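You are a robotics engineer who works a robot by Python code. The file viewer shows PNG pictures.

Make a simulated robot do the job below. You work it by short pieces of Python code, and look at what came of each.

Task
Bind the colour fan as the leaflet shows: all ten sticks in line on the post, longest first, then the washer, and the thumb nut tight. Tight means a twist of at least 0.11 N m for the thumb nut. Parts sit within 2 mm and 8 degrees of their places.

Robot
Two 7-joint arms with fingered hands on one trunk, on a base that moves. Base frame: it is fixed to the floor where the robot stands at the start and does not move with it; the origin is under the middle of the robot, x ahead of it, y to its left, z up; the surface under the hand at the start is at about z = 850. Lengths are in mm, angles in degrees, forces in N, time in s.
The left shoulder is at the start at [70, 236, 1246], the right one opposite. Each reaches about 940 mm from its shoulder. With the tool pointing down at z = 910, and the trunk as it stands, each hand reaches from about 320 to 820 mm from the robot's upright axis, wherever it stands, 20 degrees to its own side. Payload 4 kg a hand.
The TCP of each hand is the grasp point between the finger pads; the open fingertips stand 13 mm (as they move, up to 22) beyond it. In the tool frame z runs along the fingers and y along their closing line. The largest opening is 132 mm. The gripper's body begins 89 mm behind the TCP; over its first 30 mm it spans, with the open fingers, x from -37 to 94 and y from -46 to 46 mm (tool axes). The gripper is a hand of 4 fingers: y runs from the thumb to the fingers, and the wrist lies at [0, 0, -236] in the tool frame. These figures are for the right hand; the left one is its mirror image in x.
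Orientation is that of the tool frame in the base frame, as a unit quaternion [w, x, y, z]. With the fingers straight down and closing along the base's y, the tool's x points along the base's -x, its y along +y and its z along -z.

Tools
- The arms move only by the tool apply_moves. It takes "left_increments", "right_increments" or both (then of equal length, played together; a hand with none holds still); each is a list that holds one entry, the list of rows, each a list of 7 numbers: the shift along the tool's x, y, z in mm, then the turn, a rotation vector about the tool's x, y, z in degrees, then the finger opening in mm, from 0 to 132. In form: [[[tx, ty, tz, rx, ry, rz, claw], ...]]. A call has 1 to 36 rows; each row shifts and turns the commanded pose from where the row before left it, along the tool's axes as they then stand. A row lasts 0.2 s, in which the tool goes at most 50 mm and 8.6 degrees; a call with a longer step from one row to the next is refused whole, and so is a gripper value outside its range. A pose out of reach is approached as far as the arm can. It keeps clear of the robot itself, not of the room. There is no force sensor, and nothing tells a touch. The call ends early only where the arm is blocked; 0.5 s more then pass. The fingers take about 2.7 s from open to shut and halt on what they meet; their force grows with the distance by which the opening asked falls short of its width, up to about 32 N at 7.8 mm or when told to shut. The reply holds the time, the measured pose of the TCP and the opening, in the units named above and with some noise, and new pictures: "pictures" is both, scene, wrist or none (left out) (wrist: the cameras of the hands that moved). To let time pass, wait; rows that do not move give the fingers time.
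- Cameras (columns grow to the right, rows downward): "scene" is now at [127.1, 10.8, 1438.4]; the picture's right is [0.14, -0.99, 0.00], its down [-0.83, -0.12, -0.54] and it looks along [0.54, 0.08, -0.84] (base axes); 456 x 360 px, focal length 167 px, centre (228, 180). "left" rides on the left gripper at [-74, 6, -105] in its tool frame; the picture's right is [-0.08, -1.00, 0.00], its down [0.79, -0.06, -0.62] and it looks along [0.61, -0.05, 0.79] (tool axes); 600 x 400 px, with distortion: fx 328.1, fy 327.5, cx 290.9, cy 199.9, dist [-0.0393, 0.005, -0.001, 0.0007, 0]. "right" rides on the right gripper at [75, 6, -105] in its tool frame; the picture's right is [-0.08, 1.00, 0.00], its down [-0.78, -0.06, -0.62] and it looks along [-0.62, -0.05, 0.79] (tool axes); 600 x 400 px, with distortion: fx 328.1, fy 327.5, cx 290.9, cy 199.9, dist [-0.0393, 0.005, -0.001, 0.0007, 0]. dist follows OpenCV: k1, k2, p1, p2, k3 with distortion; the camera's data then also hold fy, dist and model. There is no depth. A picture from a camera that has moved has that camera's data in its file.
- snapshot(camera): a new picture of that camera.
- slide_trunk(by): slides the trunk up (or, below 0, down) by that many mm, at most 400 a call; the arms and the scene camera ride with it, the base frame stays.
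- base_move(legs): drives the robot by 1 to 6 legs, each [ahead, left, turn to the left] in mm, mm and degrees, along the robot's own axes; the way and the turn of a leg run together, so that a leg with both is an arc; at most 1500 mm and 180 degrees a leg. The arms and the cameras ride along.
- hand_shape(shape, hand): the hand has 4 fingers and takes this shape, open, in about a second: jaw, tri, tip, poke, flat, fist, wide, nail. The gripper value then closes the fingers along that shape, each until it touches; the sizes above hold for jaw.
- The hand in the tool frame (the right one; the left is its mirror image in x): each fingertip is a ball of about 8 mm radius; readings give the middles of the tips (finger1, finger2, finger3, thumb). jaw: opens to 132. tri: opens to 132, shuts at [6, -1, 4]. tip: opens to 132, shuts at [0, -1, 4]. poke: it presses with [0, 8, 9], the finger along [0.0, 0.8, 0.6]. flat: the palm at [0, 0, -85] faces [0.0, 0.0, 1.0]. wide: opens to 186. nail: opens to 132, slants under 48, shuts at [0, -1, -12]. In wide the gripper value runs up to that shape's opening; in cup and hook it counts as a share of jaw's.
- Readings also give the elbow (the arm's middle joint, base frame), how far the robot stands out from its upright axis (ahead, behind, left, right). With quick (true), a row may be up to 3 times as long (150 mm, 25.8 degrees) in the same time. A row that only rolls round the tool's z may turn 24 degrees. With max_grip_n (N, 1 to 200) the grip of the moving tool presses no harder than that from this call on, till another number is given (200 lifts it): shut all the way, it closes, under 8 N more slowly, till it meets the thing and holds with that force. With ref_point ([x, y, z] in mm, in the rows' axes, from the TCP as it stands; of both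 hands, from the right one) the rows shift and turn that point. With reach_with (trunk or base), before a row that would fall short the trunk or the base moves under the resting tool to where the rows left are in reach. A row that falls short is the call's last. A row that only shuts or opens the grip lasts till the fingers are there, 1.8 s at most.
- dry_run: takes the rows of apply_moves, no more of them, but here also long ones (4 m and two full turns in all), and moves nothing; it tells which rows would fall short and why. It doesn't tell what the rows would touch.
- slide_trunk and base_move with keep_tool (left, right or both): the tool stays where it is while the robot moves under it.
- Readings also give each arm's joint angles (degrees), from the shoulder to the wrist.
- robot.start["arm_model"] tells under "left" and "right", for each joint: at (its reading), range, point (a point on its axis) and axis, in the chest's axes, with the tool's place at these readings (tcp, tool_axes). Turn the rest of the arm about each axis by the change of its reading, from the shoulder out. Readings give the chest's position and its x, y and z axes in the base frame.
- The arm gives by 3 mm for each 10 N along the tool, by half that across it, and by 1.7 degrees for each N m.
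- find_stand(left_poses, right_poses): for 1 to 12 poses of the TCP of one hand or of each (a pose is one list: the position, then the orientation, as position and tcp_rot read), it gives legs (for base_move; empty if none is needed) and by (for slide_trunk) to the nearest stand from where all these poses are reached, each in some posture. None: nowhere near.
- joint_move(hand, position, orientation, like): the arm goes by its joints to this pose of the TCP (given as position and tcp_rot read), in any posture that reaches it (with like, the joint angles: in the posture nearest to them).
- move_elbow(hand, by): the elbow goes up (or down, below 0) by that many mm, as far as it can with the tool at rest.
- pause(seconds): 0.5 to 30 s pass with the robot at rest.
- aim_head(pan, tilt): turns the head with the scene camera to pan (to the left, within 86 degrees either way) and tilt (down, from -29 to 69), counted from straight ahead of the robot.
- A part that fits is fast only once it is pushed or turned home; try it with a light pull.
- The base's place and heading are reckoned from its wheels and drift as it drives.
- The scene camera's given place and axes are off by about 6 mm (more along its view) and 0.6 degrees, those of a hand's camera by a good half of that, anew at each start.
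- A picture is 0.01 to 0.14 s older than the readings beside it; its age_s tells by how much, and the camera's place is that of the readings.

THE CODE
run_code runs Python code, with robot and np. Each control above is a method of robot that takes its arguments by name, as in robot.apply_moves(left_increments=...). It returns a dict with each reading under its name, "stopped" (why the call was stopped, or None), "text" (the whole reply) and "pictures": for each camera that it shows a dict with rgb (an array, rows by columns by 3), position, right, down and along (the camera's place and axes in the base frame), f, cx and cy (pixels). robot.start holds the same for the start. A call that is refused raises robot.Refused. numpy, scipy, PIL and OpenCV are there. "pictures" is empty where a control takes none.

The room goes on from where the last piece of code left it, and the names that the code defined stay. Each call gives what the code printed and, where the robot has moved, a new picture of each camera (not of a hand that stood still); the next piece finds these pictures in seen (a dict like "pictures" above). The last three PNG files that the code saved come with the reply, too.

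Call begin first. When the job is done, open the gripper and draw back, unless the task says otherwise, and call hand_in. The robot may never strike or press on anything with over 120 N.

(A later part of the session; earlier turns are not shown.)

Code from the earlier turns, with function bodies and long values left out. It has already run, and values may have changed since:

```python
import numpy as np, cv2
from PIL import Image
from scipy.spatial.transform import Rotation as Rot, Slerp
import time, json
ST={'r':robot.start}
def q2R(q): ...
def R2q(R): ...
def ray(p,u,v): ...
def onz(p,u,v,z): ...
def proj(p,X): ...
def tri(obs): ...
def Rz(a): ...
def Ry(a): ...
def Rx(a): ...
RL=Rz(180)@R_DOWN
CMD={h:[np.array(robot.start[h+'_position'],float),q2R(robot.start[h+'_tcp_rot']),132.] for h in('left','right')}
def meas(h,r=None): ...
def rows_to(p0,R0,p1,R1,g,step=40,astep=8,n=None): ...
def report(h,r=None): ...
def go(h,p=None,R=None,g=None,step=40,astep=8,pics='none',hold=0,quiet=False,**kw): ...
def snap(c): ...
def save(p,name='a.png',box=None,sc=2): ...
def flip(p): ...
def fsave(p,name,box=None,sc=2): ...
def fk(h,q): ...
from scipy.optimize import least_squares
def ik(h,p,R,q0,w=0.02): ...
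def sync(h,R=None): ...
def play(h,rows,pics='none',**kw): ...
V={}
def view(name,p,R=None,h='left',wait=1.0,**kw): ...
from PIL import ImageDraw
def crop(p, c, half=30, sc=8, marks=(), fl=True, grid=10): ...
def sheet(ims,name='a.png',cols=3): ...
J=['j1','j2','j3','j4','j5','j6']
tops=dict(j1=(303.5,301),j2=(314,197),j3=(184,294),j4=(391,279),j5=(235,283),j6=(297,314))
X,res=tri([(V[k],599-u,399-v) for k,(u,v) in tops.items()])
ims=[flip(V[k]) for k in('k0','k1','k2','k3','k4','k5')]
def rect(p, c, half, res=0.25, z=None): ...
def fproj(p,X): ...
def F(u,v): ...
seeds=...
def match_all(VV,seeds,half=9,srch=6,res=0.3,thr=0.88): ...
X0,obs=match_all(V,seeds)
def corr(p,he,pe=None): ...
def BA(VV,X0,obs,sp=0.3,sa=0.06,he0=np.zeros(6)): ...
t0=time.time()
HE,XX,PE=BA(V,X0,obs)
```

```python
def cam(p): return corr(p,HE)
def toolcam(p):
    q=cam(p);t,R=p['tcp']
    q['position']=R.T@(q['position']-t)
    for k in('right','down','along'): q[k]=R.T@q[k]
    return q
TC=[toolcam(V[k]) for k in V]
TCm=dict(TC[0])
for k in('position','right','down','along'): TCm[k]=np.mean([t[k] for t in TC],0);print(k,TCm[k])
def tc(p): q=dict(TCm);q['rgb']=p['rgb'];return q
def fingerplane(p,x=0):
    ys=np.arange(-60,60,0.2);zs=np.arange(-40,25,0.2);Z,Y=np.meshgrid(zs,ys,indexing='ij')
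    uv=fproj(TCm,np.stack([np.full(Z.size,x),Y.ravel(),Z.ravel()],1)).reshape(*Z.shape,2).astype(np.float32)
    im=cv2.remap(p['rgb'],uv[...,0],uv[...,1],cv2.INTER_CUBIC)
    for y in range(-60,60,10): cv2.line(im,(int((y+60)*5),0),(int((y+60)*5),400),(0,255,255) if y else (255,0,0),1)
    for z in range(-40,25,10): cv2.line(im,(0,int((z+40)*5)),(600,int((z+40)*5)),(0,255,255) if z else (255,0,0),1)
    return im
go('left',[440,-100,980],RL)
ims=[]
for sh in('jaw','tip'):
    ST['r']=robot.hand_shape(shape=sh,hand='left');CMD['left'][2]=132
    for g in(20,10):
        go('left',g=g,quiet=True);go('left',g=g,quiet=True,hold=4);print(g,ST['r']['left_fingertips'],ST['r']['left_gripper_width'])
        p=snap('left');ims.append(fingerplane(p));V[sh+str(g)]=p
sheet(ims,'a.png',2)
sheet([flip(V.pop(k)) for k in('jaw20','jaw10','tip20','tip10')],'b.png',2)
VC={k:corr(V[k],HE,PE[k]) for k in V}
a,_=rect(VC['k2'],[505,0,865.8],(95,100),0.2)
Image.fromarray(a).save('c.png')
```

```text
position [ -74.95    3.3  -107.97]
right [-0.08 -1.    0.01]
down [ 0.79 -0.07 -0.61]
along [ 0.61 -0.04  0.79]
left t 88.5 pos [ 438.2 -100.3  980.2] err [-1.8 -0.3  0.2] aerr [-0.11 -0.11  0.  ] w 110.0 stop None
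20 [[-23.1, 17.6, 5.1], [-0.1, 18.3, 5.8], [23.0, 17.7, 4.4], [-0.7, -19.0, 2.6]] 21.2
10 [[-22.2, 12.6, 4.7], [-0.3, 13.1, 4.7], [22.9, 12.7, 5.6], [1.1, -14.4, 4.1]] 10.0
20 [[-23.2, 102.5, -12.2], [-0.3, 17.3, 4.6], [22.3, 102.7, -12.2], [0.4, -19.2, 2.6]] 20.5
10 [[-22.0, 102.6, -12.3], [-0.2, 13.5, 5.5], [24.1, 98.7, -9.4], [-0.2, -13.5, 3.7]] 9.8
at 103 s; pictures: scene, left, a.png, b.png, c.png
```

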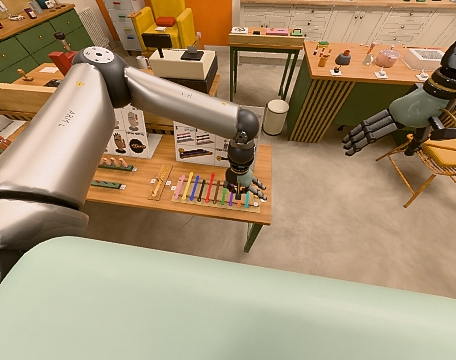

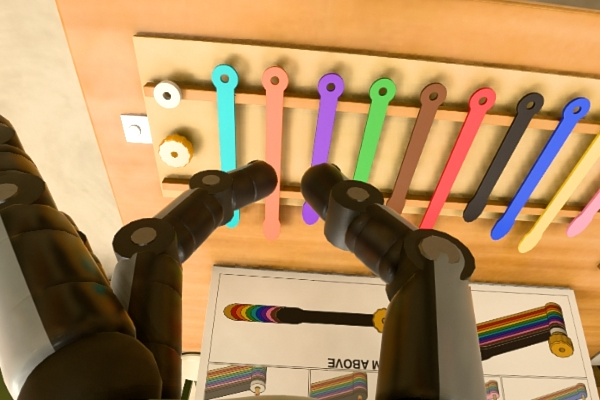

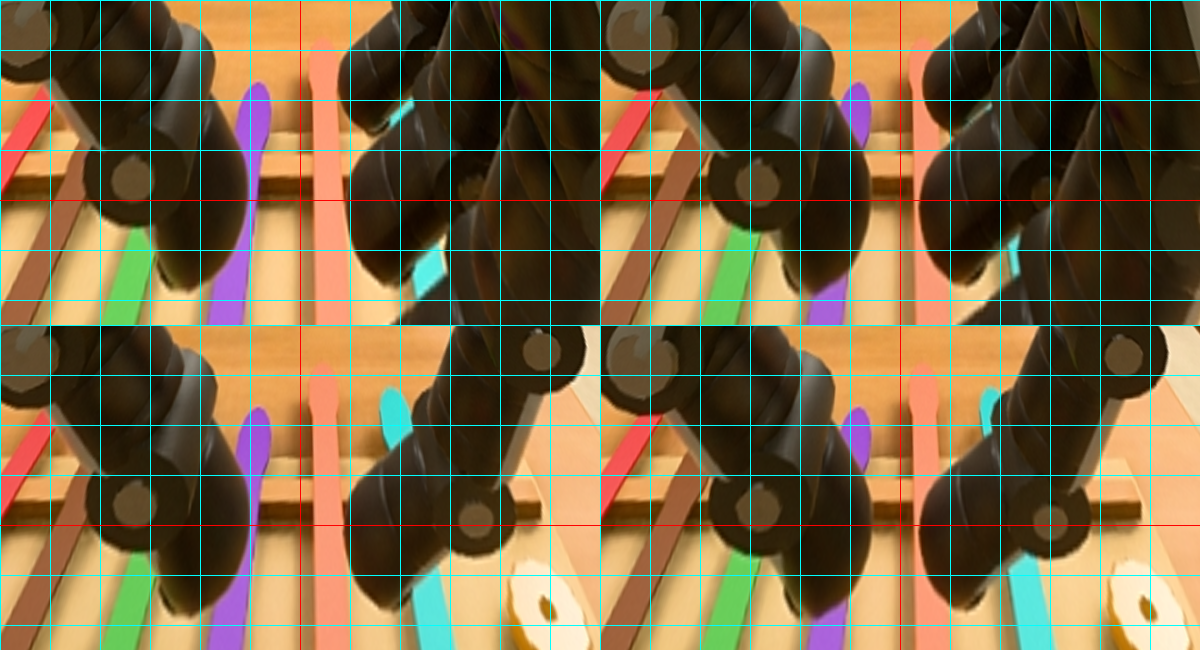

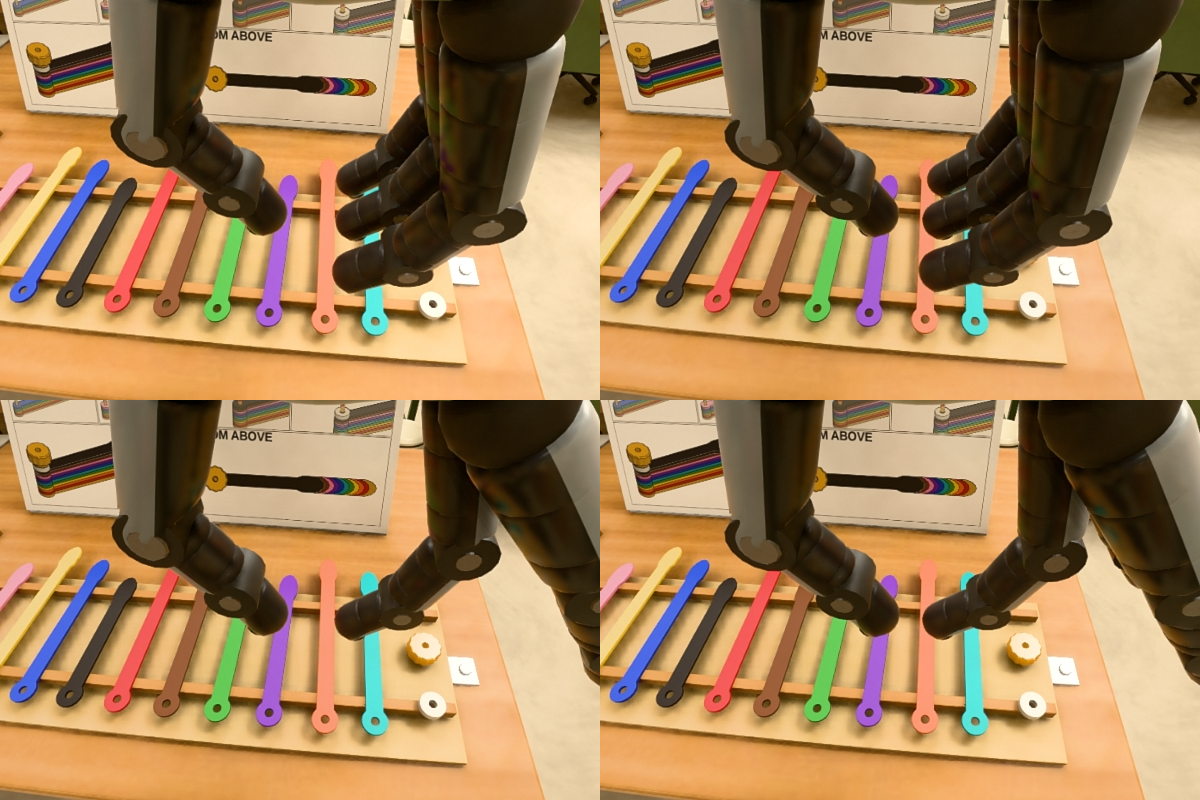

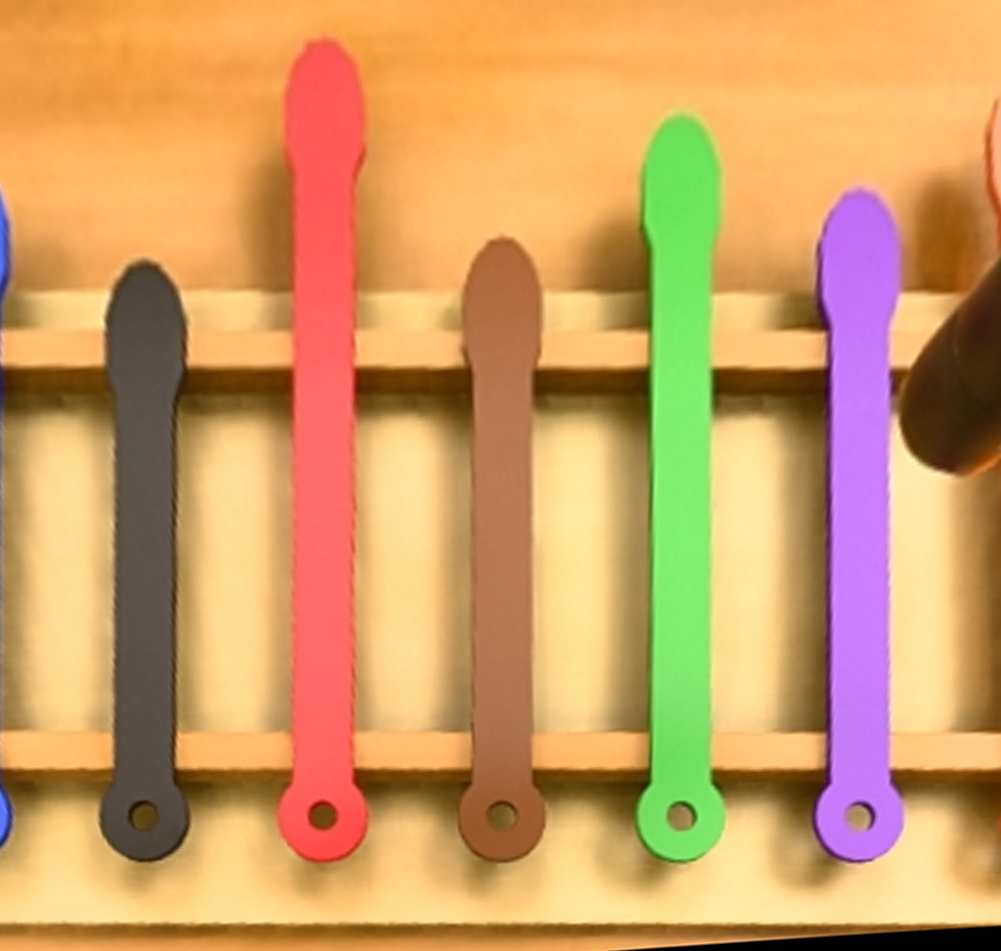

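```python
tops=dict(j1=(295.8,96.9),j2=(285.8,204.8),j3=(415.5,105.9),j4=(208.0,120.0),j5=(364.3,115.8),j6=(303.0,84.8))
PT,res=tri([(VC[k],*uv) for k,uv in tops.items()]);print(PT,res)
bases=dict(j1=(295.7,72.0),j2=(286.9,163.8),j3=(396.3,80.5),j4=(221.8,92.3),j5=(352.6,88.8),j6=(301.8,61.6))
PB,res=tri([(VC[k],*uv) for k,uv in bases.items()]);print(PB,res)
def circ(c,r,n=24): 
    a=np.linspace(0,2*np.pi,n,endpoint=False);return np.array(c)+r*np.stack([np.cos(a),np.sin(a),0*a],1)
ks=['j1','j2','j3','j4','j5','j6','j7','j8','j9']
sheet([crop(VC[k],fproj(VC[k],[522,286.6,872])[0],36,6,[]) for k in ks],'a.png')
sheet([crop(VC[k],fproj(VC[k],PT-[0,0,18])[0],36,6,[fproj(VC[k],circ(PT,1.6,12)),fproj(VC[k],circ(PB,2.4,12)),fproj(VC[k],circ(PB,9))]) for k in ks],'b.png')
```

```text
[437.21 286.99 901.02] [array([ 0.2, -0.3]), array([-0.4,  0.3]), array([ 0.5, -0.1]), array([-0.4, -0.2]), array([-0.8,  0.1]), array([ 0.2, -0.5])]
[437.05 286.99 861.2 ] [array([0.1, 0.1]), array([ 0.1, -0.1]), array([-0. , -0.2]), array([-0.1,  0.1]), array([-0.1,  0.2]), array([-0.2, -0.1])]
at 103 s; pictures: a.png, b.png
```

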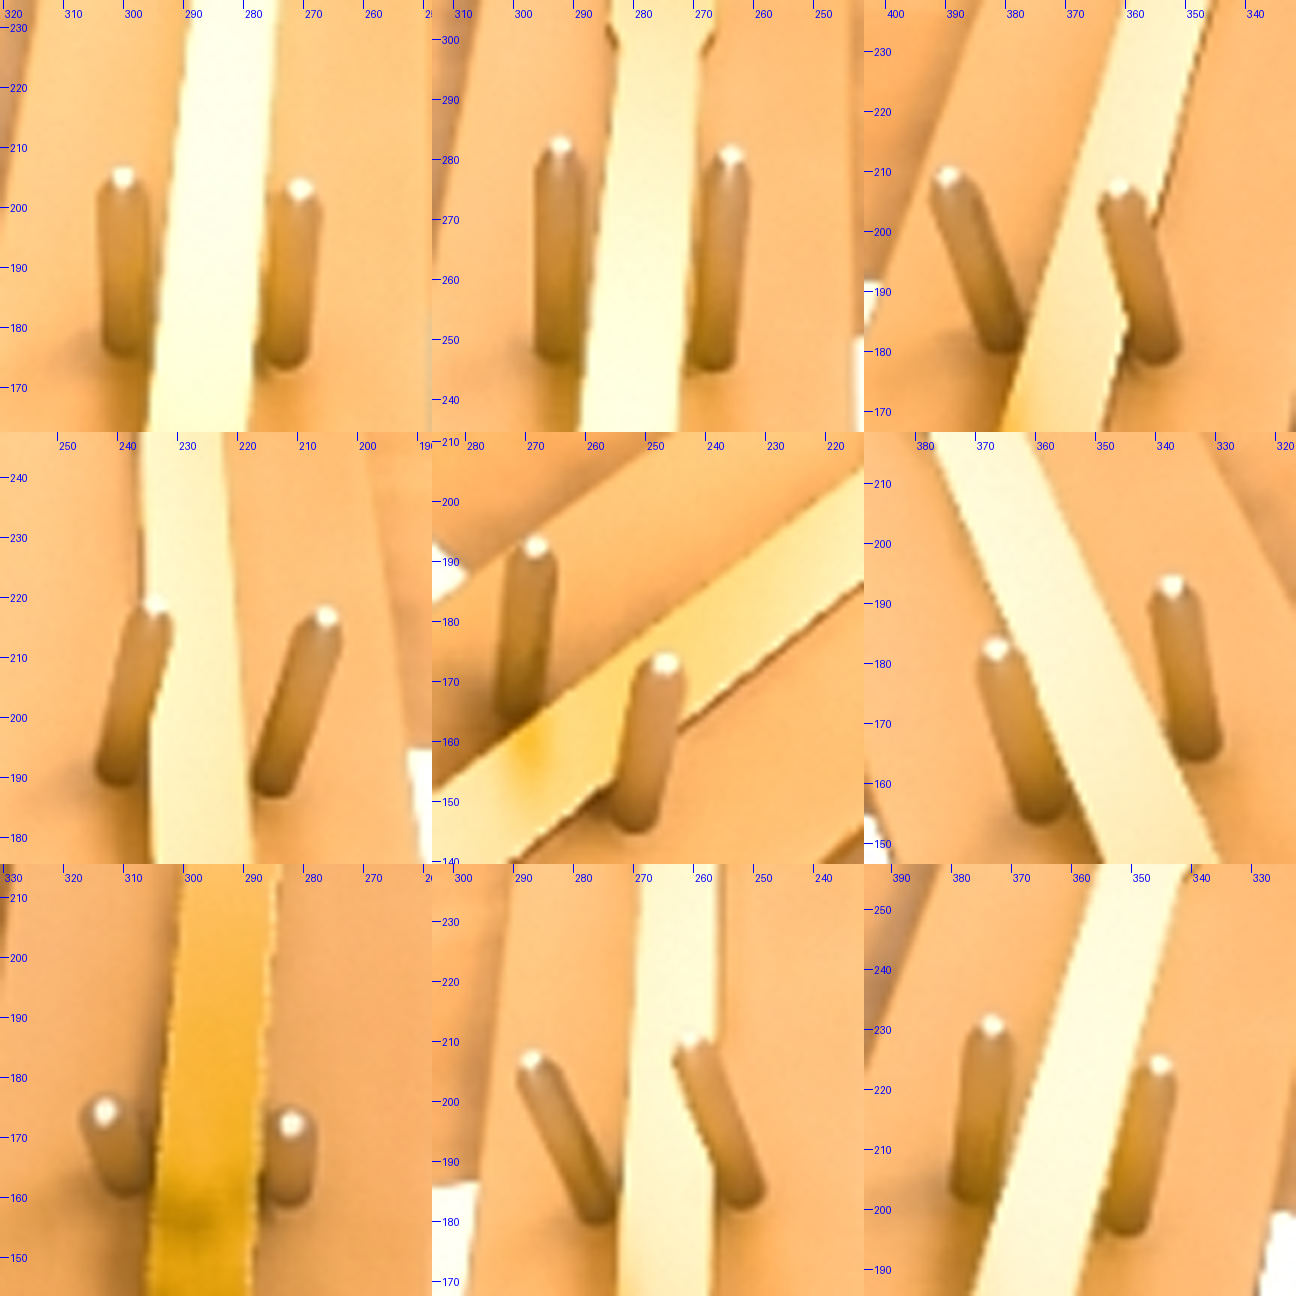

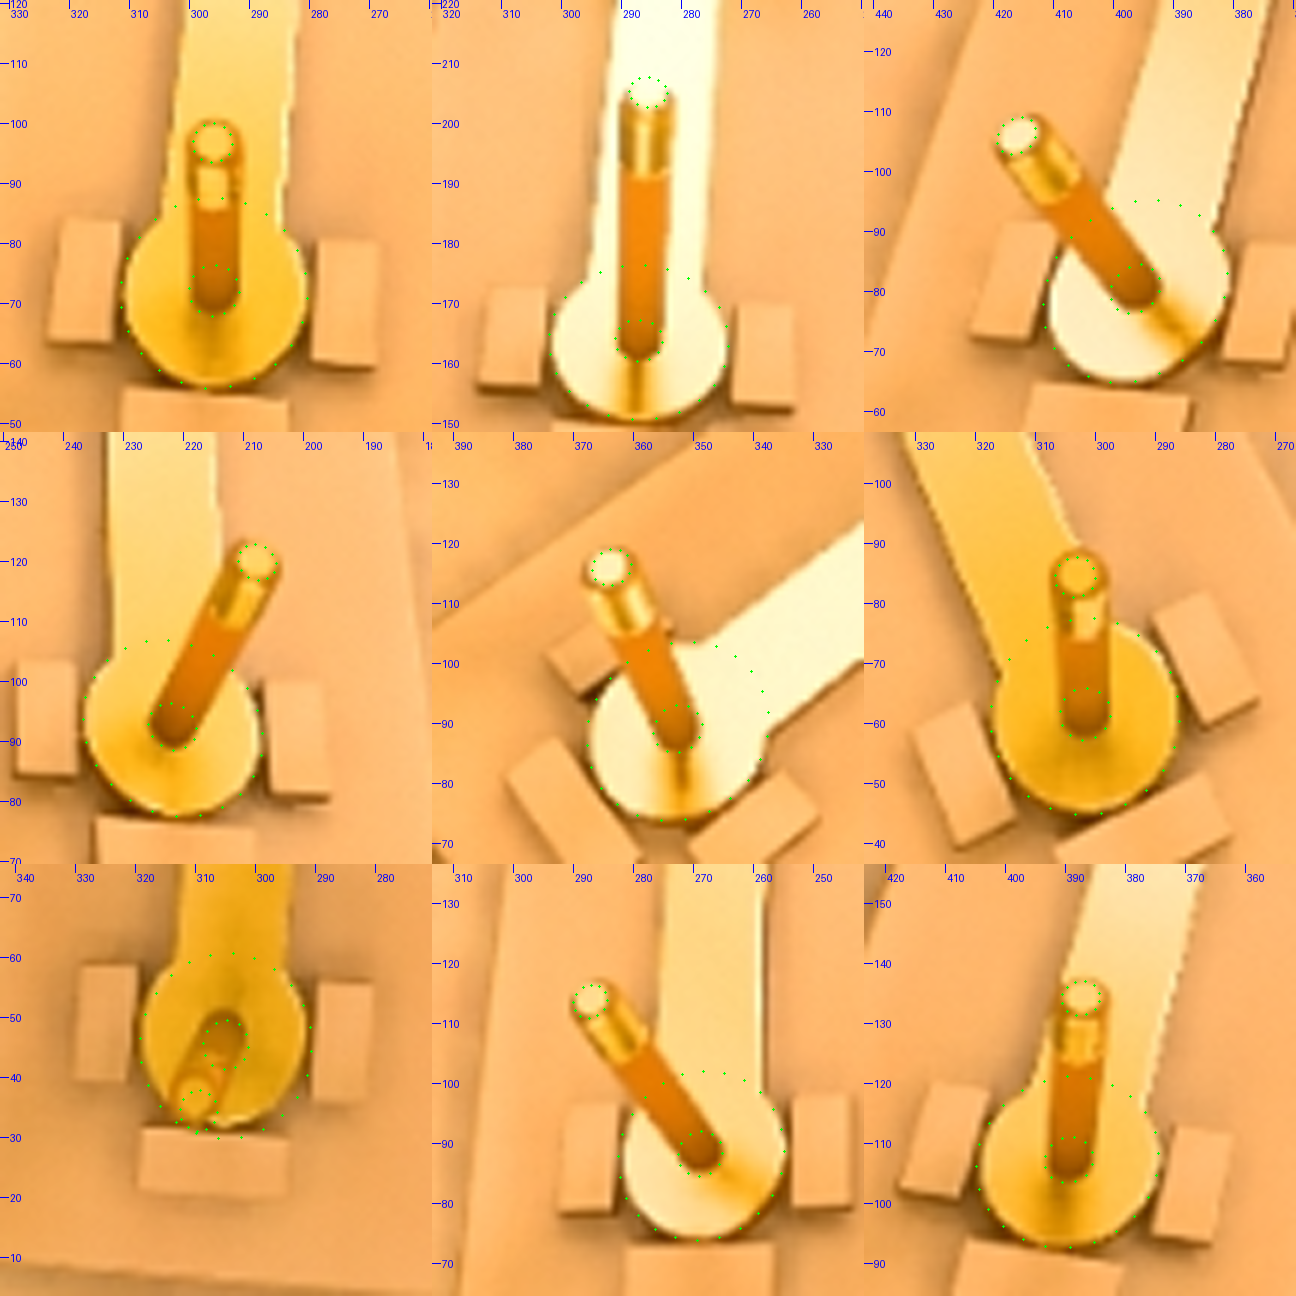

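```python
pa=dict(j1=(299.1,205.0),j2=(293.7,282.5),j3=(389.4,209.4),j4=(233.5,219),j5=(268.2,192.5),j6=(366.6,182.4),j7=(313,174.2),j8=(287,207),j9=(373.3,230.6))
pb=dict(j1=(269.5,203.2),j2=(265.1,280.8),j3=(361,207.5),j4=(205,216.8),j5=(246.5,173),j6=(337.2,193),j7=(282,172.2),j8=(260.4,210.3),j9=(345.4,224.2))
PA,res=tri([(VC[k],*uv) for k,uv in pa.items()]);print(PA,res)
PBb,res=tri([(VC[k],*uv) for k,uv in pb.items()]);print(PBb,res)
print('jig yaw',np.degrees(np.arctan2(*((PA+PBb)/2-PT)[[1,0]])))
# landmarks: (3D point, reference view)
LM=[(XX[i],seeds[i][0]) for i in(0,1,2,3,4,5,6,7,8,12,33)]
def track(q,X,ref,half=8,srch=4,res=0.3):
    uv=fproj(q,X)[0]
    if not(12<uv[0]<588 and 12<uv[1]<388): return None
    T,_=rect(ref,X,half,res);I,_=rect(q,X,half+srch,res)
    T=cv2.GaussianBlur(T,(0,0),1.);I=cv2.GaussianBlur(I,(0,0),1.)
    m=cv2.matchTemplate(I,T,cv2.TM_CCOEFF_NORMED);_,mx,_,(b,a)=cv2.minMaxLoc(m)
    if a in(0,m.shape[0]-1) or b in(0,m.shape[1]-1): return None
    da=(m[a-1,b]-m[a+1,b])/(2*(m[a-1,b]-2*m[a,b]+m[a+1,b]));db=(m[a,b-1]-m[a,b+1])/(2*(m[a,b-1]-2*m[a,b]+m[a,b+1]))
    Y=X+[-(a+da-(m.shape[0]-1)/2)*res,-(b+db-(m.shape[1]-1)/2)*res,0]
    return fproj(q,Y)[0],mx
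def localize(p,lms,thr=0.85,verbose=False,sp=1.0,sa=0.15):
    q=cam(p);O=[];U=[];used=[]
    for i,(X,k) in enumerate(lms):
        t=track(q,X,VC[k])
        if t is not None and t[1]>thr: O.append(X);U.append(t[0]);used.append(i)
    if len(O)<2: print('few landmarks',used);q['pe']=np.zeros(6);return q
    O=np.array(O);U=np.array(U)
    f=lambda x:np.r_[(fproj(corr(p,HE,x),O)-U).ravel()/0.25,x/[sp,sp,sp,sa,sa,sa]]
    s=least_squares(f,np.zeros(6),loss='soft_l1');q=corr(p,HE,s.x);q['pe']=s.x;q['used']=used
    if verbose: print('  lm',used,'pe',s.x,'rms',np.sqrt(np.mean((fproj(q,O)-U)**2)).round(2))
    return q
def vtcp(q):
    # TCP pose as the picture says
    Rc=np.array([q['right'],q['down'],q['along']]).T;Rt=np.array([TCm['right'],TCm['down'],TCm['along']]).T
    U,_,Vt=np.linalg.svd(Rc@Rt.T);R=U@Vt
    return q['position']-R@TCm['position'],R
def look(lms,h='left',verbose=False):
    p=snap(h);return localize(p,lms,verbose=verbose)
go('left',[482,287,960],RL,g=18)
go('left',[482,287,915],RL,step=15,hold=2)
for d in([0,0,0],[.5,0,0],[.5,0,0],[0,.5,0],[0,.5,0],[-.5,0,0],[-.5,0,0],[0,-.5,0],[0,-.5,0],[0,0,-2],[0,0,-2],[0,0,-2],[0,0,2]):
    go('left',CMD['left'][0]+d,hold=2,quiet=True);q=look(LM);t,R=vtcp(q)
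    print(CMD['left'][0],meas('left')[0],t,q['used'],ST['r']['time_s'])
fsave(q,'a.png')
```

```text
[513.05 296.44 888.96] [array([1.1, 0.2]), array([-1.5,  0. ]), array([0.3, 0.1]), array([ 0.3, -0.3]), array([-0.6,  0.1]), array([ 0.3, -0.1]), array([-0.4, -0.4]), array([ 0.2, -0.2]), array([ 0.1, -0. ])]
[513.06 277.16 888.89] [array([1.1, 0. ]), array([-1.4, -0. ]), array([0.2, 0. ]), array([ 0.2, -0.1]), array([-0.6,  0.1]), array([ 0.5, -0.1]), array([-0.8, -0.4]), array([0.5, 0. ]), array([ 0.2, -0.2])]
jig yaw -0.14042534000555532
left t 106.2 pos [484.1 284.5 961.8] err [ 2.1 -2.5  1.8] aerr [0. 0. 0.] w 17.7 stop None
left t 107.3 pos [481.8 286.7 915.2] err [-0.2 -0.3  0.2] aerr [0. 0. 0.] w 17.7 stop None
[482. 287. 915.] [481.9 286.6 915.4] [482.16 285.55 915.46] [2, 5, 6] 108.0
[482.5 287.  915. ] [485.  285.8 915. ] [483.24 285.96 915.42] [2, 5, 6] 108.7
[483. 287. 915.] [484.9 285.8 915. ] [483.16 285.89 915.38] [2, 5, 6] 109.4
[483.  287.5 915. ] [482.4 286.9 914.9] [483.37 286.2  914.42] [2, 5, 6] 110.1
[483. 288. 915.] [484.  288.4 915.4] [484.45 286.48 914.47] [2, 5, 6] 110.8
[482.5 288.  915. ] [483.  287.6 915.1] [483.36 286.52 914.72] [2, 5, 6] 111.5
[482. 288. 915.] [482.6 287.2 915.3] [483.   286.1  914.87] [2, 5, 6] 112.3
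[482.  287.5 915. ] [482.6 287.2 915.2] [483.06 286.08 914.73] [2, 5, 6] 113.0
[482. 287. 915.] [480.9 286.2 915.6] [482.3  285.14 914.51] [2, 5, 6] 113.7
[482. 287. 913.] [482.1 286.9 913.4] [482.44 285.65 912.96] [2, 5, 6] 114.4
[482. 287. 911.] [483.5 285.1 912.6] [482.62 284.73 911.02] [2, 5, 6] 115.2
[482. 287. 909.] [482.9 286.4 909.5] [482.8  285.06 908.95] [2, 5, 6] 115.9
[482. 287. 911.] [481.1 284.6 910.7] [481.87 285.21 911.08] [2, 5, 6] 116.6
at 117 s; pictures: scene, left, a.png
```

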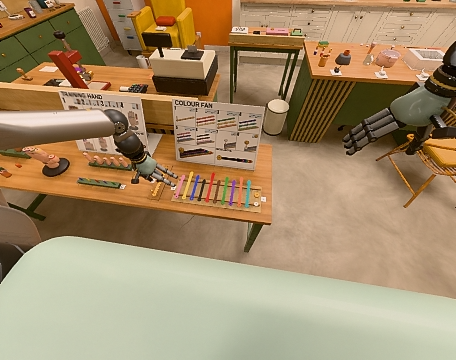

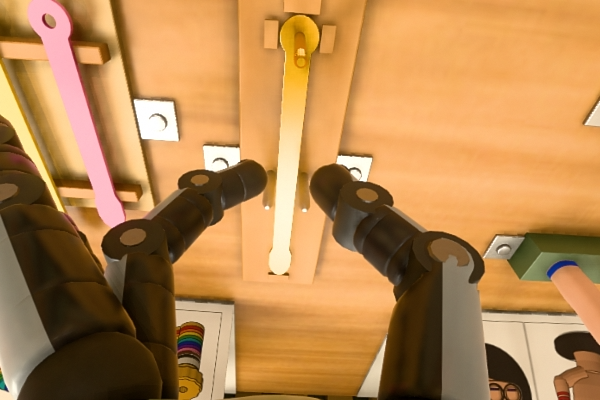

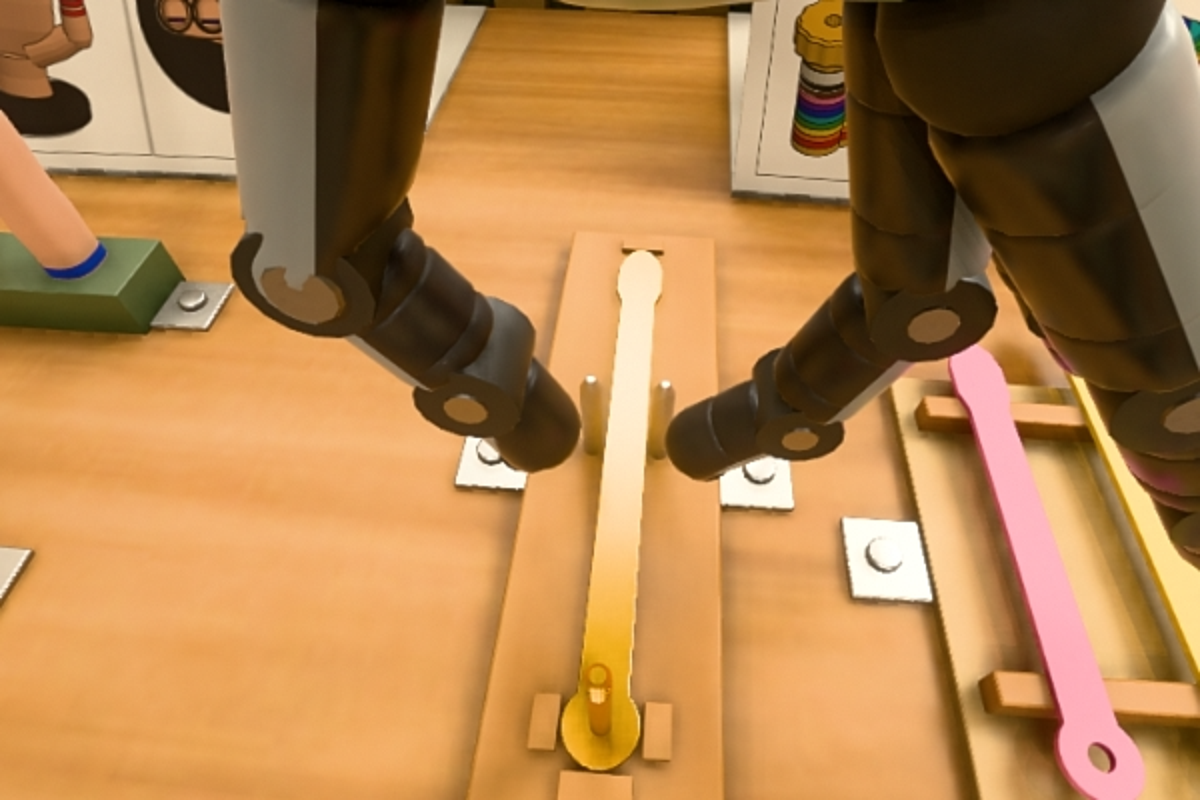

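```python
def rawtool(p):
    t,R=p['tcp'];return R.T@(p['position']-t),R.T@np.array([p['right'],p['down'],p['along']]).T
NP=np.mean([rawtool(V[k])[0] for k in V],0);NR=np.mean([rawtool(V[k])[1] for k in V],0);print(NP,np.std([rawtool(V[k])[0] for k in V],0))
U,_,Vt=np.linalg.svd(NR);NR=U@Vt
def fromcmd(p,c=None):
    t,R=p['cmd'] if c is None else c
    q=dict(p);q['position']=t+R@NP;q['right'],q['down'],q['along']=(R@NR).T;return q
V2={k:fromcmd(V[k]) for k in V}
V2c={k:corr(V2[k],HE) for k in V}
obs2=obs+[(len(X0),k,*uv) for k,uv in tops.items()]+[(len(X0)+1,k,*uv) for k,uv in bases.items()]+[(len(X0)+2,k,*uv) for k,uv in pa.items()]+[(len(X0)+3,k,*uv) for k,uv in pb.items()]
HE2,XX2,PE2=BA(V2,np.vstack([XX,PT,PB,PA,PBb]),obs2,sp=0.4,sa=0.08,he0=HE)
for k in PE2: print(k,PE2[k])
print(XX2)
```

```text
[ -74.74    4.82 -104.69] [0.79 0.73 0.83]
rms 0.19183822980658535 med 0.07242898582268964
he [ 0.13  0.15 -5.87  0.16 -0.11 -0.23] sd [0.57 0.87 1.04 0.16 0.08 0.06]
j1 [ 0.11 -1.07 -0.29 -0.11  0.03 -0.  ]
j2 [-1.17 -0.11 -1.63 -0.05  0.04 -0.  ]
j3 [-0.17  0.36  1.54 -0.03  0.01  0.04]
j4 [-0.28 -0.5  -0.38 -0.13  0.05 -0.01]
j5 [-0.14  0.35  0.11  0.09  0.02 -0.11]
j6 [ 0.3   0.09  0.12 -0.02  0.02 -0.05]
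j7 [ 0.18 -0.34  0.2   0.01 -0.05 -0.14]
j8 [ 0.49  0.17  0.21  0.03 -0.03  0.21]
j9 [-0.59  0.1   0.5   0.06 -0.01 -0.11]
k0 [ 0.78  0.3  -0.38  0.02 -0.06  0.01]
k1 [ 1.93 -0.31  0.13  0.01 -0.07  0.03]
k2 [ 0.06  0.1  -0.26 -0.   -0.02  0.04]
k3 [-1.35 -0.1  -0.27  0.04  0.17  0.01]
k4 [-1.32  0.11  0.02  0.01  0.04  0.05]
k5 [ 0.13  0.06  0.    0.01 -0.03 -0.  ]
k6 [ 0.19 -0.1   0.22 -0.01 -0.01  0.01]
[[ 509.24  326.82  857.  ]
 [ 509.15  247.95  856.34]
 [ 483.72  214.37  855.97]
 [ 455.32  459.95  857.46]
 [ 421.84  286.83  862.95]
 [ 434.16  299.06  863.02]
 [ 434.51  273.97  862.76]
 [ 409.72  313.3   858.23]
 [ 410.61  259.83  857.47]
 [ 587.36  287.26  863.71]
 [ 643.77  393.19  856.51]
 [ 645.31  250.22  858.38]
 [ 414.28  202.79  855.92]
 [ 434.35  179.56  868.67]
 [ 434.67  143.64  868.21]
 [ 434.41  107.87  867.21]
 [ 435.17   69.98  864.33]
 [ 546.48  178.5   868.25]
 [ 569.8   143.17  868.95]
 [ 555.98  107.89  867.42]
 [ 538.66   70.71  866.88]
 [ 434.98   35.93  866.18]
 [ 434.84   -0.09  865.3 ]
 [ 434.79  -36.74  865.82]
 [ 434.72  -73.17  865.57]
 [ 581.46   35.71  865.6 ]
 [ 542.98   -0.6   865.19]
 [ 567.65  -37.3   864.65]
 [ 553.04  -71.89  865.15]
 [ 433.79 -111.51  865.46]
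 [ 434.81 -145.77  865.28]
 [ 449.27 -185.62  867.89]
 [ 495.17 -186.17  868.1 ]
 [ 484.39 -220.55  852.63]
 [ 571.71 -107.56  866.63]
 [ 561.84 -146.19  865.17]
 [ 648.35 -170.7   850.08]
 [ 434.45  287.08  903.13]
 [ 434.45  287.26  863.43]
 [ 510.26  296.59  892.16]
 [ 510.34  277.27  891.95]]
at 117 s; pictures: none, as the robot has not moved
```

```python
def sph(c,C,r=8,n=36):
    d=np.array(C)-c['position'];L=np.linalg.norm(d);d/=L
    a=np.cross(d,[0,1,0]);a/=np.linalg.norm(a);b=np.cross(d,a);t=np.linspace(0,2*np.pi,n,endpoint=False)
    rr=r*np.sqrt(1-r*r/L/L);cc=np.array(C)-d*r*r/L
    return fproj(c,cc+rr*(np.outer(np.cos(t),a)+np.outer(np.sin(t),b)))
go('left',[440,287,960],RL)
FT={}
for g in(110,18):
    go('left',g=g,quiet=True);L=[]
    for i in range(10):
        go('left',CMD['left'][0]+[0,0,(-1)**i],quiet=True);L.append(ST['r']['left_fingertips'])
    L=np.array(L);print(g,L.mean(0),L.std(0).mean());FT[g]=(L.mean(0),snap('left'))
TC2=dict(TCm);t=fromcmd(V['j1'],(np.zeros(3),np.eye(3)));t=corr(t,HE2)
for k in('position','right','down','along'):TC2[k]=t[k]
print(TC2['position'],TCm['position'])
ims=[]
for g in FT:
    L,p=FT[g]
    for i in(3,1):
        ims.append(crop(p,fproj(TCm,L[i])[0],36,7,[(sph(TCm,L[i]),(0,255,0)),(sph(TC2,L[i]),(255,0,255))]))
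sheet(ims,'a.png',2)
```

```text
left t 117.5 pos [440.5 286.8 961.7] err [ 0.5 -0.2  1.7] aerr [-0.   -0.23  0.11] w 17.7 stop None
110 [[-22.  102.6 -12.3]
 [  0.9  61.6   6.3]
 [ 24.1  98.7  -9.4]
 [  0.3 -65.    2.7]] 2.4933758761373306e-15
18 [[-22.9 101.6 -11.8]
 [ -0.3  15.4   4.9]
 [ 23.2 103.1 -11.8]
 [ -0.7 -18.6   4.2]] 2.67841304690819e-15
[ -78.24    4.97 -109.41] [ -74.95    3.3  -107.97]
at 132 s; pictures: scene, left, a.png
```

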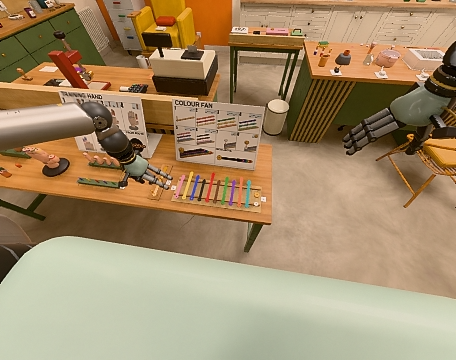

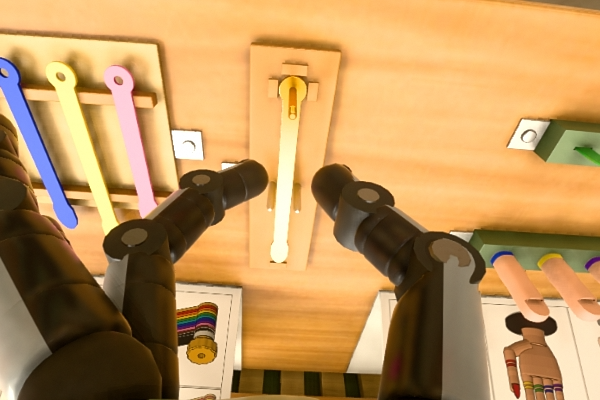

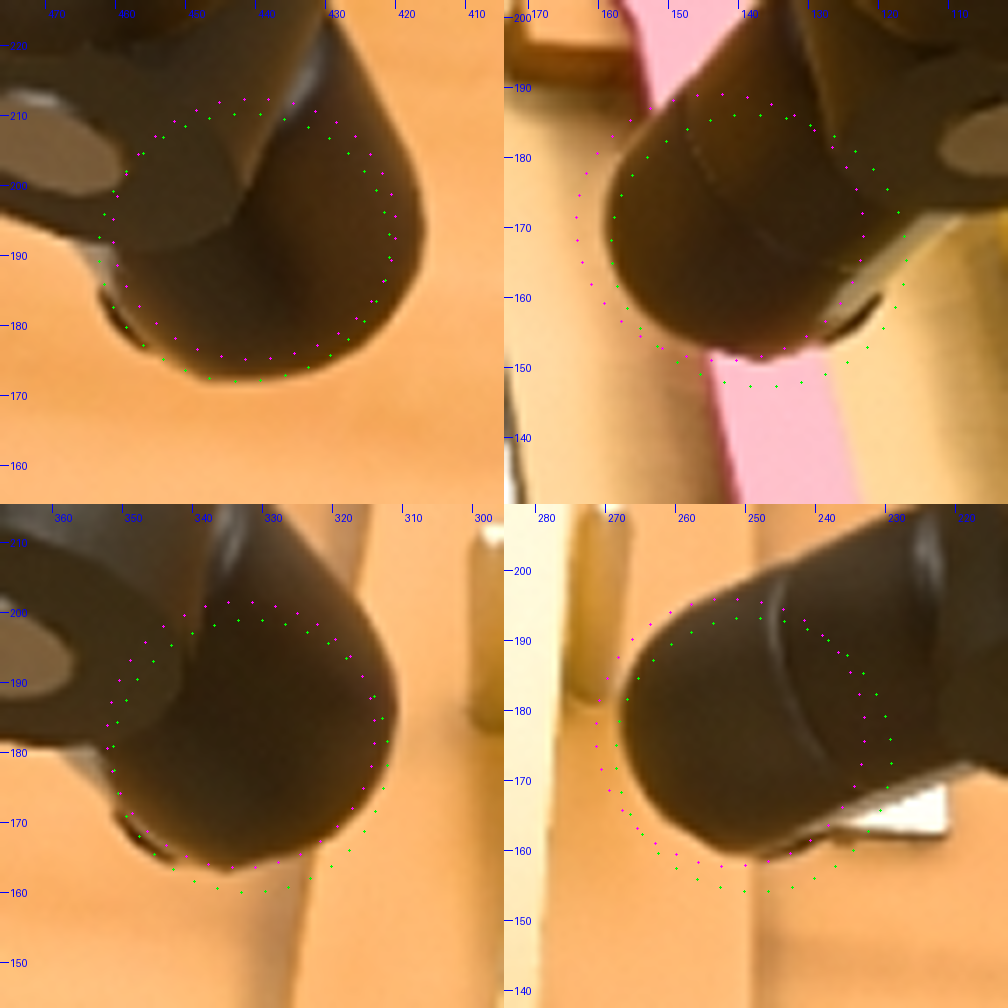

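```python
from scipy.ndimage import map_coordinates
ORDER=['red','orange','yellow','green','teal','blue','purple','pink','brown','black']
LEN={c:155.5-5*i for i,c in enumerate(ORDER)}
YH=dict(pink=179.3,yellow=143.3,blue=107.5,black=71.5,red=35.4,brown=-0.3,green=-36.2,purple=-72.2,orange=-108.3,teal=-144.3)
TH=2.0
def stick_model(L,skip=(30,62)):
    P=[];N=[];K=[]
    for a in np.radians(np.arange(55,306,10)): P.append([9*np.cos(a),9*np.sin(a)]);N.append([np.cos(a),np.sin(a)]);K.append(0)
    for a in np.radians(np.arange(0,360,20)): P.append([3*np.cos(a),3*np.sin(a)]);N.append([-np.cos(a),-np.sin(a)]);K.append(1)
    for x in np.arange(11,L-32,3.):
        if skip and skip[0]<x<skip[1]: continue
        for s in(1,-1): P.append([x,6*s]);N.append([0,s]);K.append(2)
    for a in np.radians(np.arange(-40,41,20)):
        P.append([L-16+16*np.cos(a),8*np.sin(a)]);n=np.array([np.cos(a)/16,np.sin(a)/8]);N.append(n/np.linalg.norm(n));K.append(3)
    P=np.c_[np.array(P),np.zeros(len(P))];N=np.c_[np.array(N),np.zeros(len(N))]
    return P,N,np.array(K)
def poseR(x): return Rot.from_euler('ZYX',x[3:6],degrees=True).as_matrix()
def edge_pts(c,x,P,N,th):
    R=poseR(x);W=P@R.T+x[:3];Nw=N@R.T
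    vis=np.einsum('ij,ij->i',Nw,c['position']-W)>0
    W=W-np.outer(vis*th,R[:,2]);uv=fproj(c,W)
    Tw=np.cross(R[:,2],Nw);t=fproj(c,W+0.1*Tw)-uv;n=np.c_[t[:,1],-t[:,0]];n/=np.linalg.norm(n,axis=1)[:,None]
    sg=np.sign(np.einsum('ij,ij->i',n,fproj(c,W+0.1*Nw)-uv));return uv,n*sg[:,None]
def find_edges(img,uv,n,w):
    s=np.arange(-w,w+.01,0.25);pts=uv[:,None,:]+s[None,:,None]*n[:,None,:]
    prof=np.stack([map_coordinates(img[...,k],[pts[...,1],pts[...,0]],order=1,mode='nearest') for k in range(3)],-1)
    a=prof[:,:4].mean(1);b=prof[:,-4:].mean(1);d=b-a;con=np.linalg.norm(d,axis=1)
    f=np.einsum('ijk,ik->ij',prof-a[:,None],d)/(con[:,None]**2+1e-6)
    g=np.diff(f,axis=1);g=np.clip(g,0,None)**2
    off=(g*((s[1:]+s[:-1])/2)).sum(1)/(g.sum(1)+1e-9)
    ins=(pts[...,0].min(1)>0)&(pts[...,0].max(1)<599)&(pts[...,1].min(1)>0)&(pts[...,1].max(1)<399)
    return off,con*ins,a
def fit_model(c,x0,sig,model,th=TH,ws=(8,6,4,3,3),use=None,colchk=True):
    P,N,K=model;img=cv2.GaussianBlur(c['rgb'].astype(np.float32),(0,0),0.6);x=np.array(x0,float);x0=x.copy();sig=np.array(sig,float)
    for w in ws:
        uv,n=edge_pts(c,x,P,N,th);off,con,a=find_edges(img,uv,n,w)
        wt=np.clip((con-12)/40,0,1)
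        if w>5: wt=wt*(K!=1)
        if use is not None: wt=wt*np.isin(K,use)
        if colchk and w<=4:
            col=np.median(a[K==0],0);wt=wt*(np.linalg.norm(a-col,axis=1)<60)
        tg=uv+off[:,None]*n
        def f(x):
            u,_=edge_pts(c,x,P,N,th);return np.r_[wt*np.einsum('ij,ij->i',u-tg,n)/0.4,(x-x0)/sig]
        x=least_squares(f,x,loss='soft_l1',max_nfev=12).x
    u,_=edge_pts(c,x,P,N,th);e=np.einsum('ij,ij->i',u-tg,n)
    info=dict(uv=u,tg=tg[wt>0.3],rms=np.sqrt((wt*e*e).sum()/(wt.sum()+1e-9)),n=[int((wt[K==k]>.3).sum()) for k in range(4)],bias=[np.round(-np.average(e[K==k],weights=wt[K==k]+1e-9),2) if (K==k).any() else 0 for k in range(4)])
    return x,info
# "hand frame": like the base frame when the hand has orientation RL (x ahead, y left, z up), origin at the TCP
HC=dict(TCm)
for k in('position','right','down','along'): HC[k]=RL@TCm[k]
def hc(p): q=dict(HC);q['rgb']=p['rgb'];return q
print(HC['position'])
go('left',[479,YH['red'],940],RL,g=18)
go('left',[479,YH['red'],890],RL,step=20,hold=2)
p=snap('left');c=hc(p)
x0=[437-479,0,865.8-890,0,0,0]
for sg in([3,3,.5,3,.2,.2],[3,3,5,3,.2,.2],[3,3,5,3,3,.2]):
    x,info=fit_model(c,x0,sg,stick_model(LEN['red'],(40,90)));print(x,info['rms'],info['n'],info['bias'])
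sheet([crop(c,(295,160),(60,150),4,[info['uv'],(info['tg'],(0,0,255))],grid=20)],'a.png',1)
```

```text
[-74.95  -3.3  107.97]
left t 134.1 pos [480.7  38.  939.4] err [ 1.7  2.6 -0.6] aerr [-0.   -0.11  0.11] w 17.7 stop None
left t 135.2 pos [479.   36.4 888.5] err [ 0.   1.  -1.5] aerr [ 0.11 -0.11  0.11] w 17.7 stop None
[-41.18  -0.49 -23.76  -0.2   -0.37  -0.  ] 0.32760313072804975 [26, 18, 40, 5] [np.float64(-0.07), np.float64(-0.45), np.float64(-0.04), np.float64(0.07)]
[-41.26  -0.5  -23.39  -0.19  -0.26  -0.  ] 0.3244608214493601 [26, 18, 41, 5] [np.float64(-0.12), np.float64(-0.44), np.float64(-0.06), np.float64(0.07)]
[-41.18  -0.49 -23.79  -0.2   -0.4   -0.  ] 0.32798836951393767 [26, 18, 40, 5] [np.float64(-0.07), np.float64(-0.45), np.float64(-0.04), np.float64(0.02)]
at 135 s; pictures: scene, left, a.png
```

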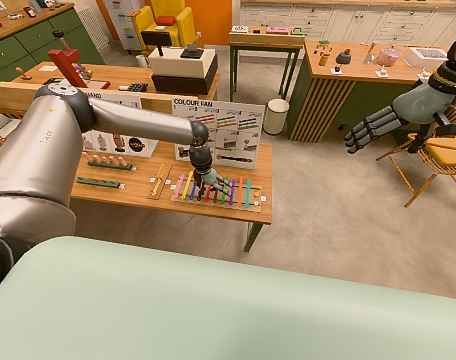

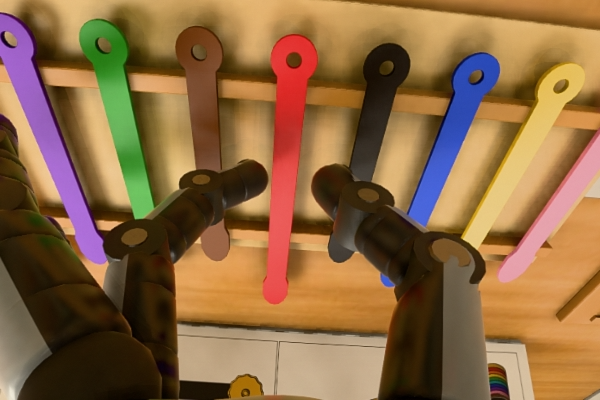

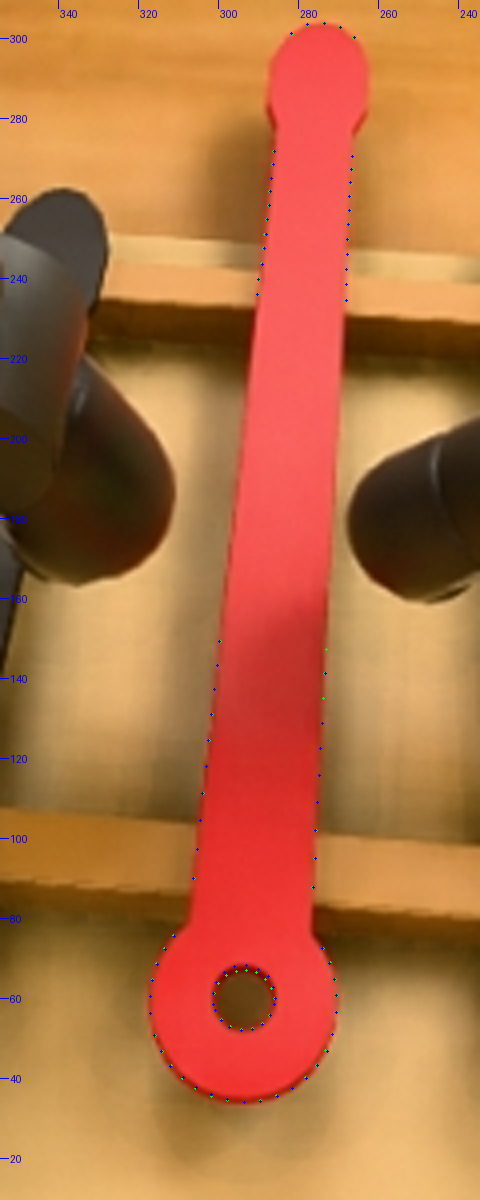

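```python
GX=-42.;GY=0.9;GZ=-3.0
def see_stick(col,x0,sig=(3,3,1.,3,.3,.2),skip=(30,66),**kw):
    p=snap('left');c=hc(p);x,info=fit_model(c,x0,sig,stick_model(LEN[col],skip),**kw)
    print('  ',col,x,'rms %.2f'%info['rms'],info['n']);info['p']=p;return x,info
def show_stick(info): return crop(info['p'],(295,170),(75,150),3,[info['uv']],grid=20)
x=np.array([-41.18,-0.49,-23.76,0,0,0])
d=np.array([x[0]-GX,x[1]-GY,-10]);go('left',CMD['left'][0]+d,step=5,hold=2);x[:3]-=d
x,i1=see_stick('red',x,skip=(34,78))
d=np.array([x[0]-GX,x[1]-GY,x[2]-GZ]);go('left',CMD['left'][0]+d,step=4,hold=2);x[:3]-=d
x,i2=see_stick('red',x)
sheet([show_stick(i1),show_stick(i2)],'a.png',2)
print(ST['r']['left_fingertips'])
```

```text
left t 136.3 pos [481.6  34.3 879.9] err [ 1.78  0.29 -0.1 ] aerr [ 0.11 -0.11  0.  ] w 17.7 stop None
   red [-43.21   1.26 -14.32  -0.2   -0.13   0.  ] rms 0.33 [26, 18, 28, 5]
left t 137.4 pos [479.9  34.1 869.4] err [ 1.29 -0.27  0.72] aerr [ 0.11 -0.11  0.  ] w 17.7 stop None
   red [-41.1    1.51  -4.79  -0.13  -0.15   0.  ] rms 0.42 [26, 18, 14, 5]
[[-22.9, 101.6, -11.8], [0.2, 17.1, 5.7], [23.2, 103.1, -11.8], [-0.7, -18.6, 4.2]]
at 137 s; pictures: scene, left, a.png
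```

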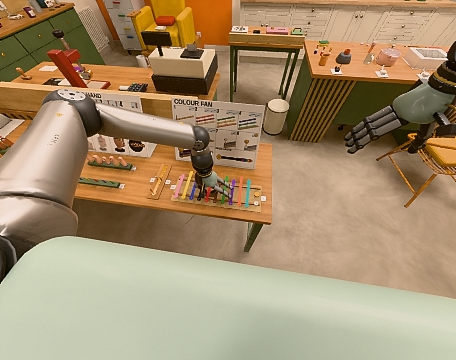

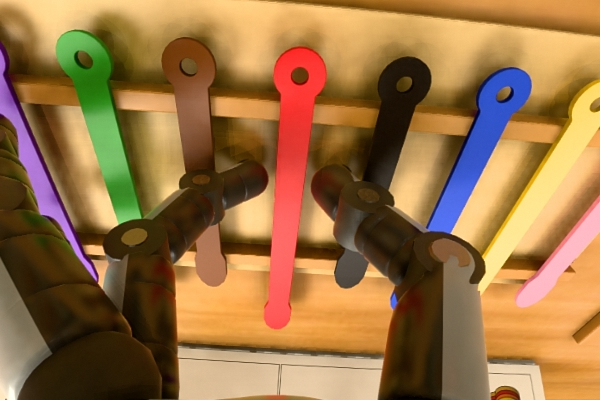

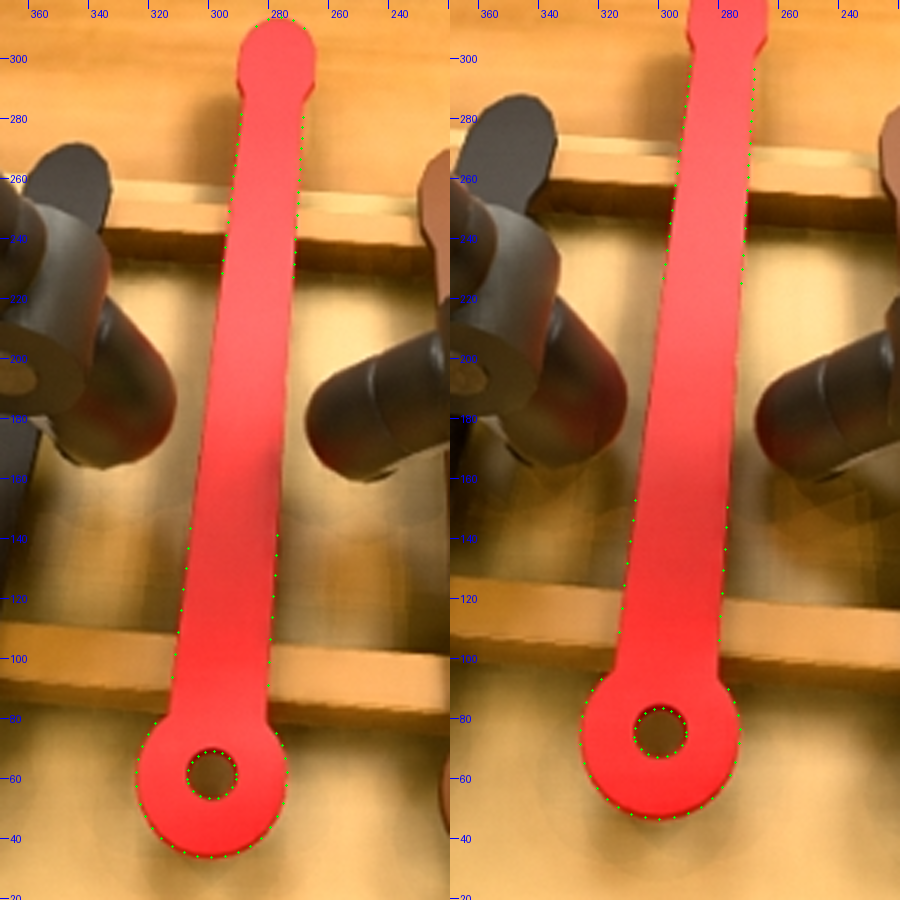

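```python
d=np.array([0,x[1]-GY,-1.2]);go('left',CMD['left'][0]+d,step=4,hold=2);x[:3]-=d
x,i1=see_stick('red',x,sig=(3,3,2,3,.3,.2))
go('left',g=0,hold=3,max_grip_n=10);print(ST['r']['left_fingertips'])
x2,i2=see_stick('red',x,sig=(3,3,2,3,3,3))
go('left',CMD['left'][0]+[0,0,16],step=4,hold=2)
x3,i3=see_stick('red',x2,sig=(3,3,2,3,3,3))
sheet([show_stick(i) for i in(i1,i2,i3)],'a.png',3)
```

```text
left t 138.3 pos [480.   34.4 869.1] err [ 1.39 -0.58  1.62] aerr [ 0.11 -0.11  0.11] w 17.8 stop None
   red [-41.05   1.24  -4.81  -0.22  -0.2    0.01] rms 0.46 [26, 18, 15, 5]
left t 139.6 pos [478.3  35.6 868.9] err [-0.31  0.62  1.42] aerr [ 0.34 -0.11  0.  ] w 8.4 stop None
[[-22.8, 96.9, -7.3], [0.6, 10.6, 4.7], [23.2, 94.4, -5.0], [0.4, -14.1, 2.3]]
   red [-40.87   2.6   -4.43  -1.03  -0.29   1.87] rms 0.45 [26, 18, 22, 5]
left t 141.1 pos [478.6  35.2 882.5] err [-0.01  0.22 -0.98] aerr [0. 0. 0.] w 8.0 stop None
   red [-40.91   2.35  -3.25  -1.09  -2.31   1.69] rms 0.46 [26, 18, 14, 0]
at 141 s; pictures: scene, left, a.png
```

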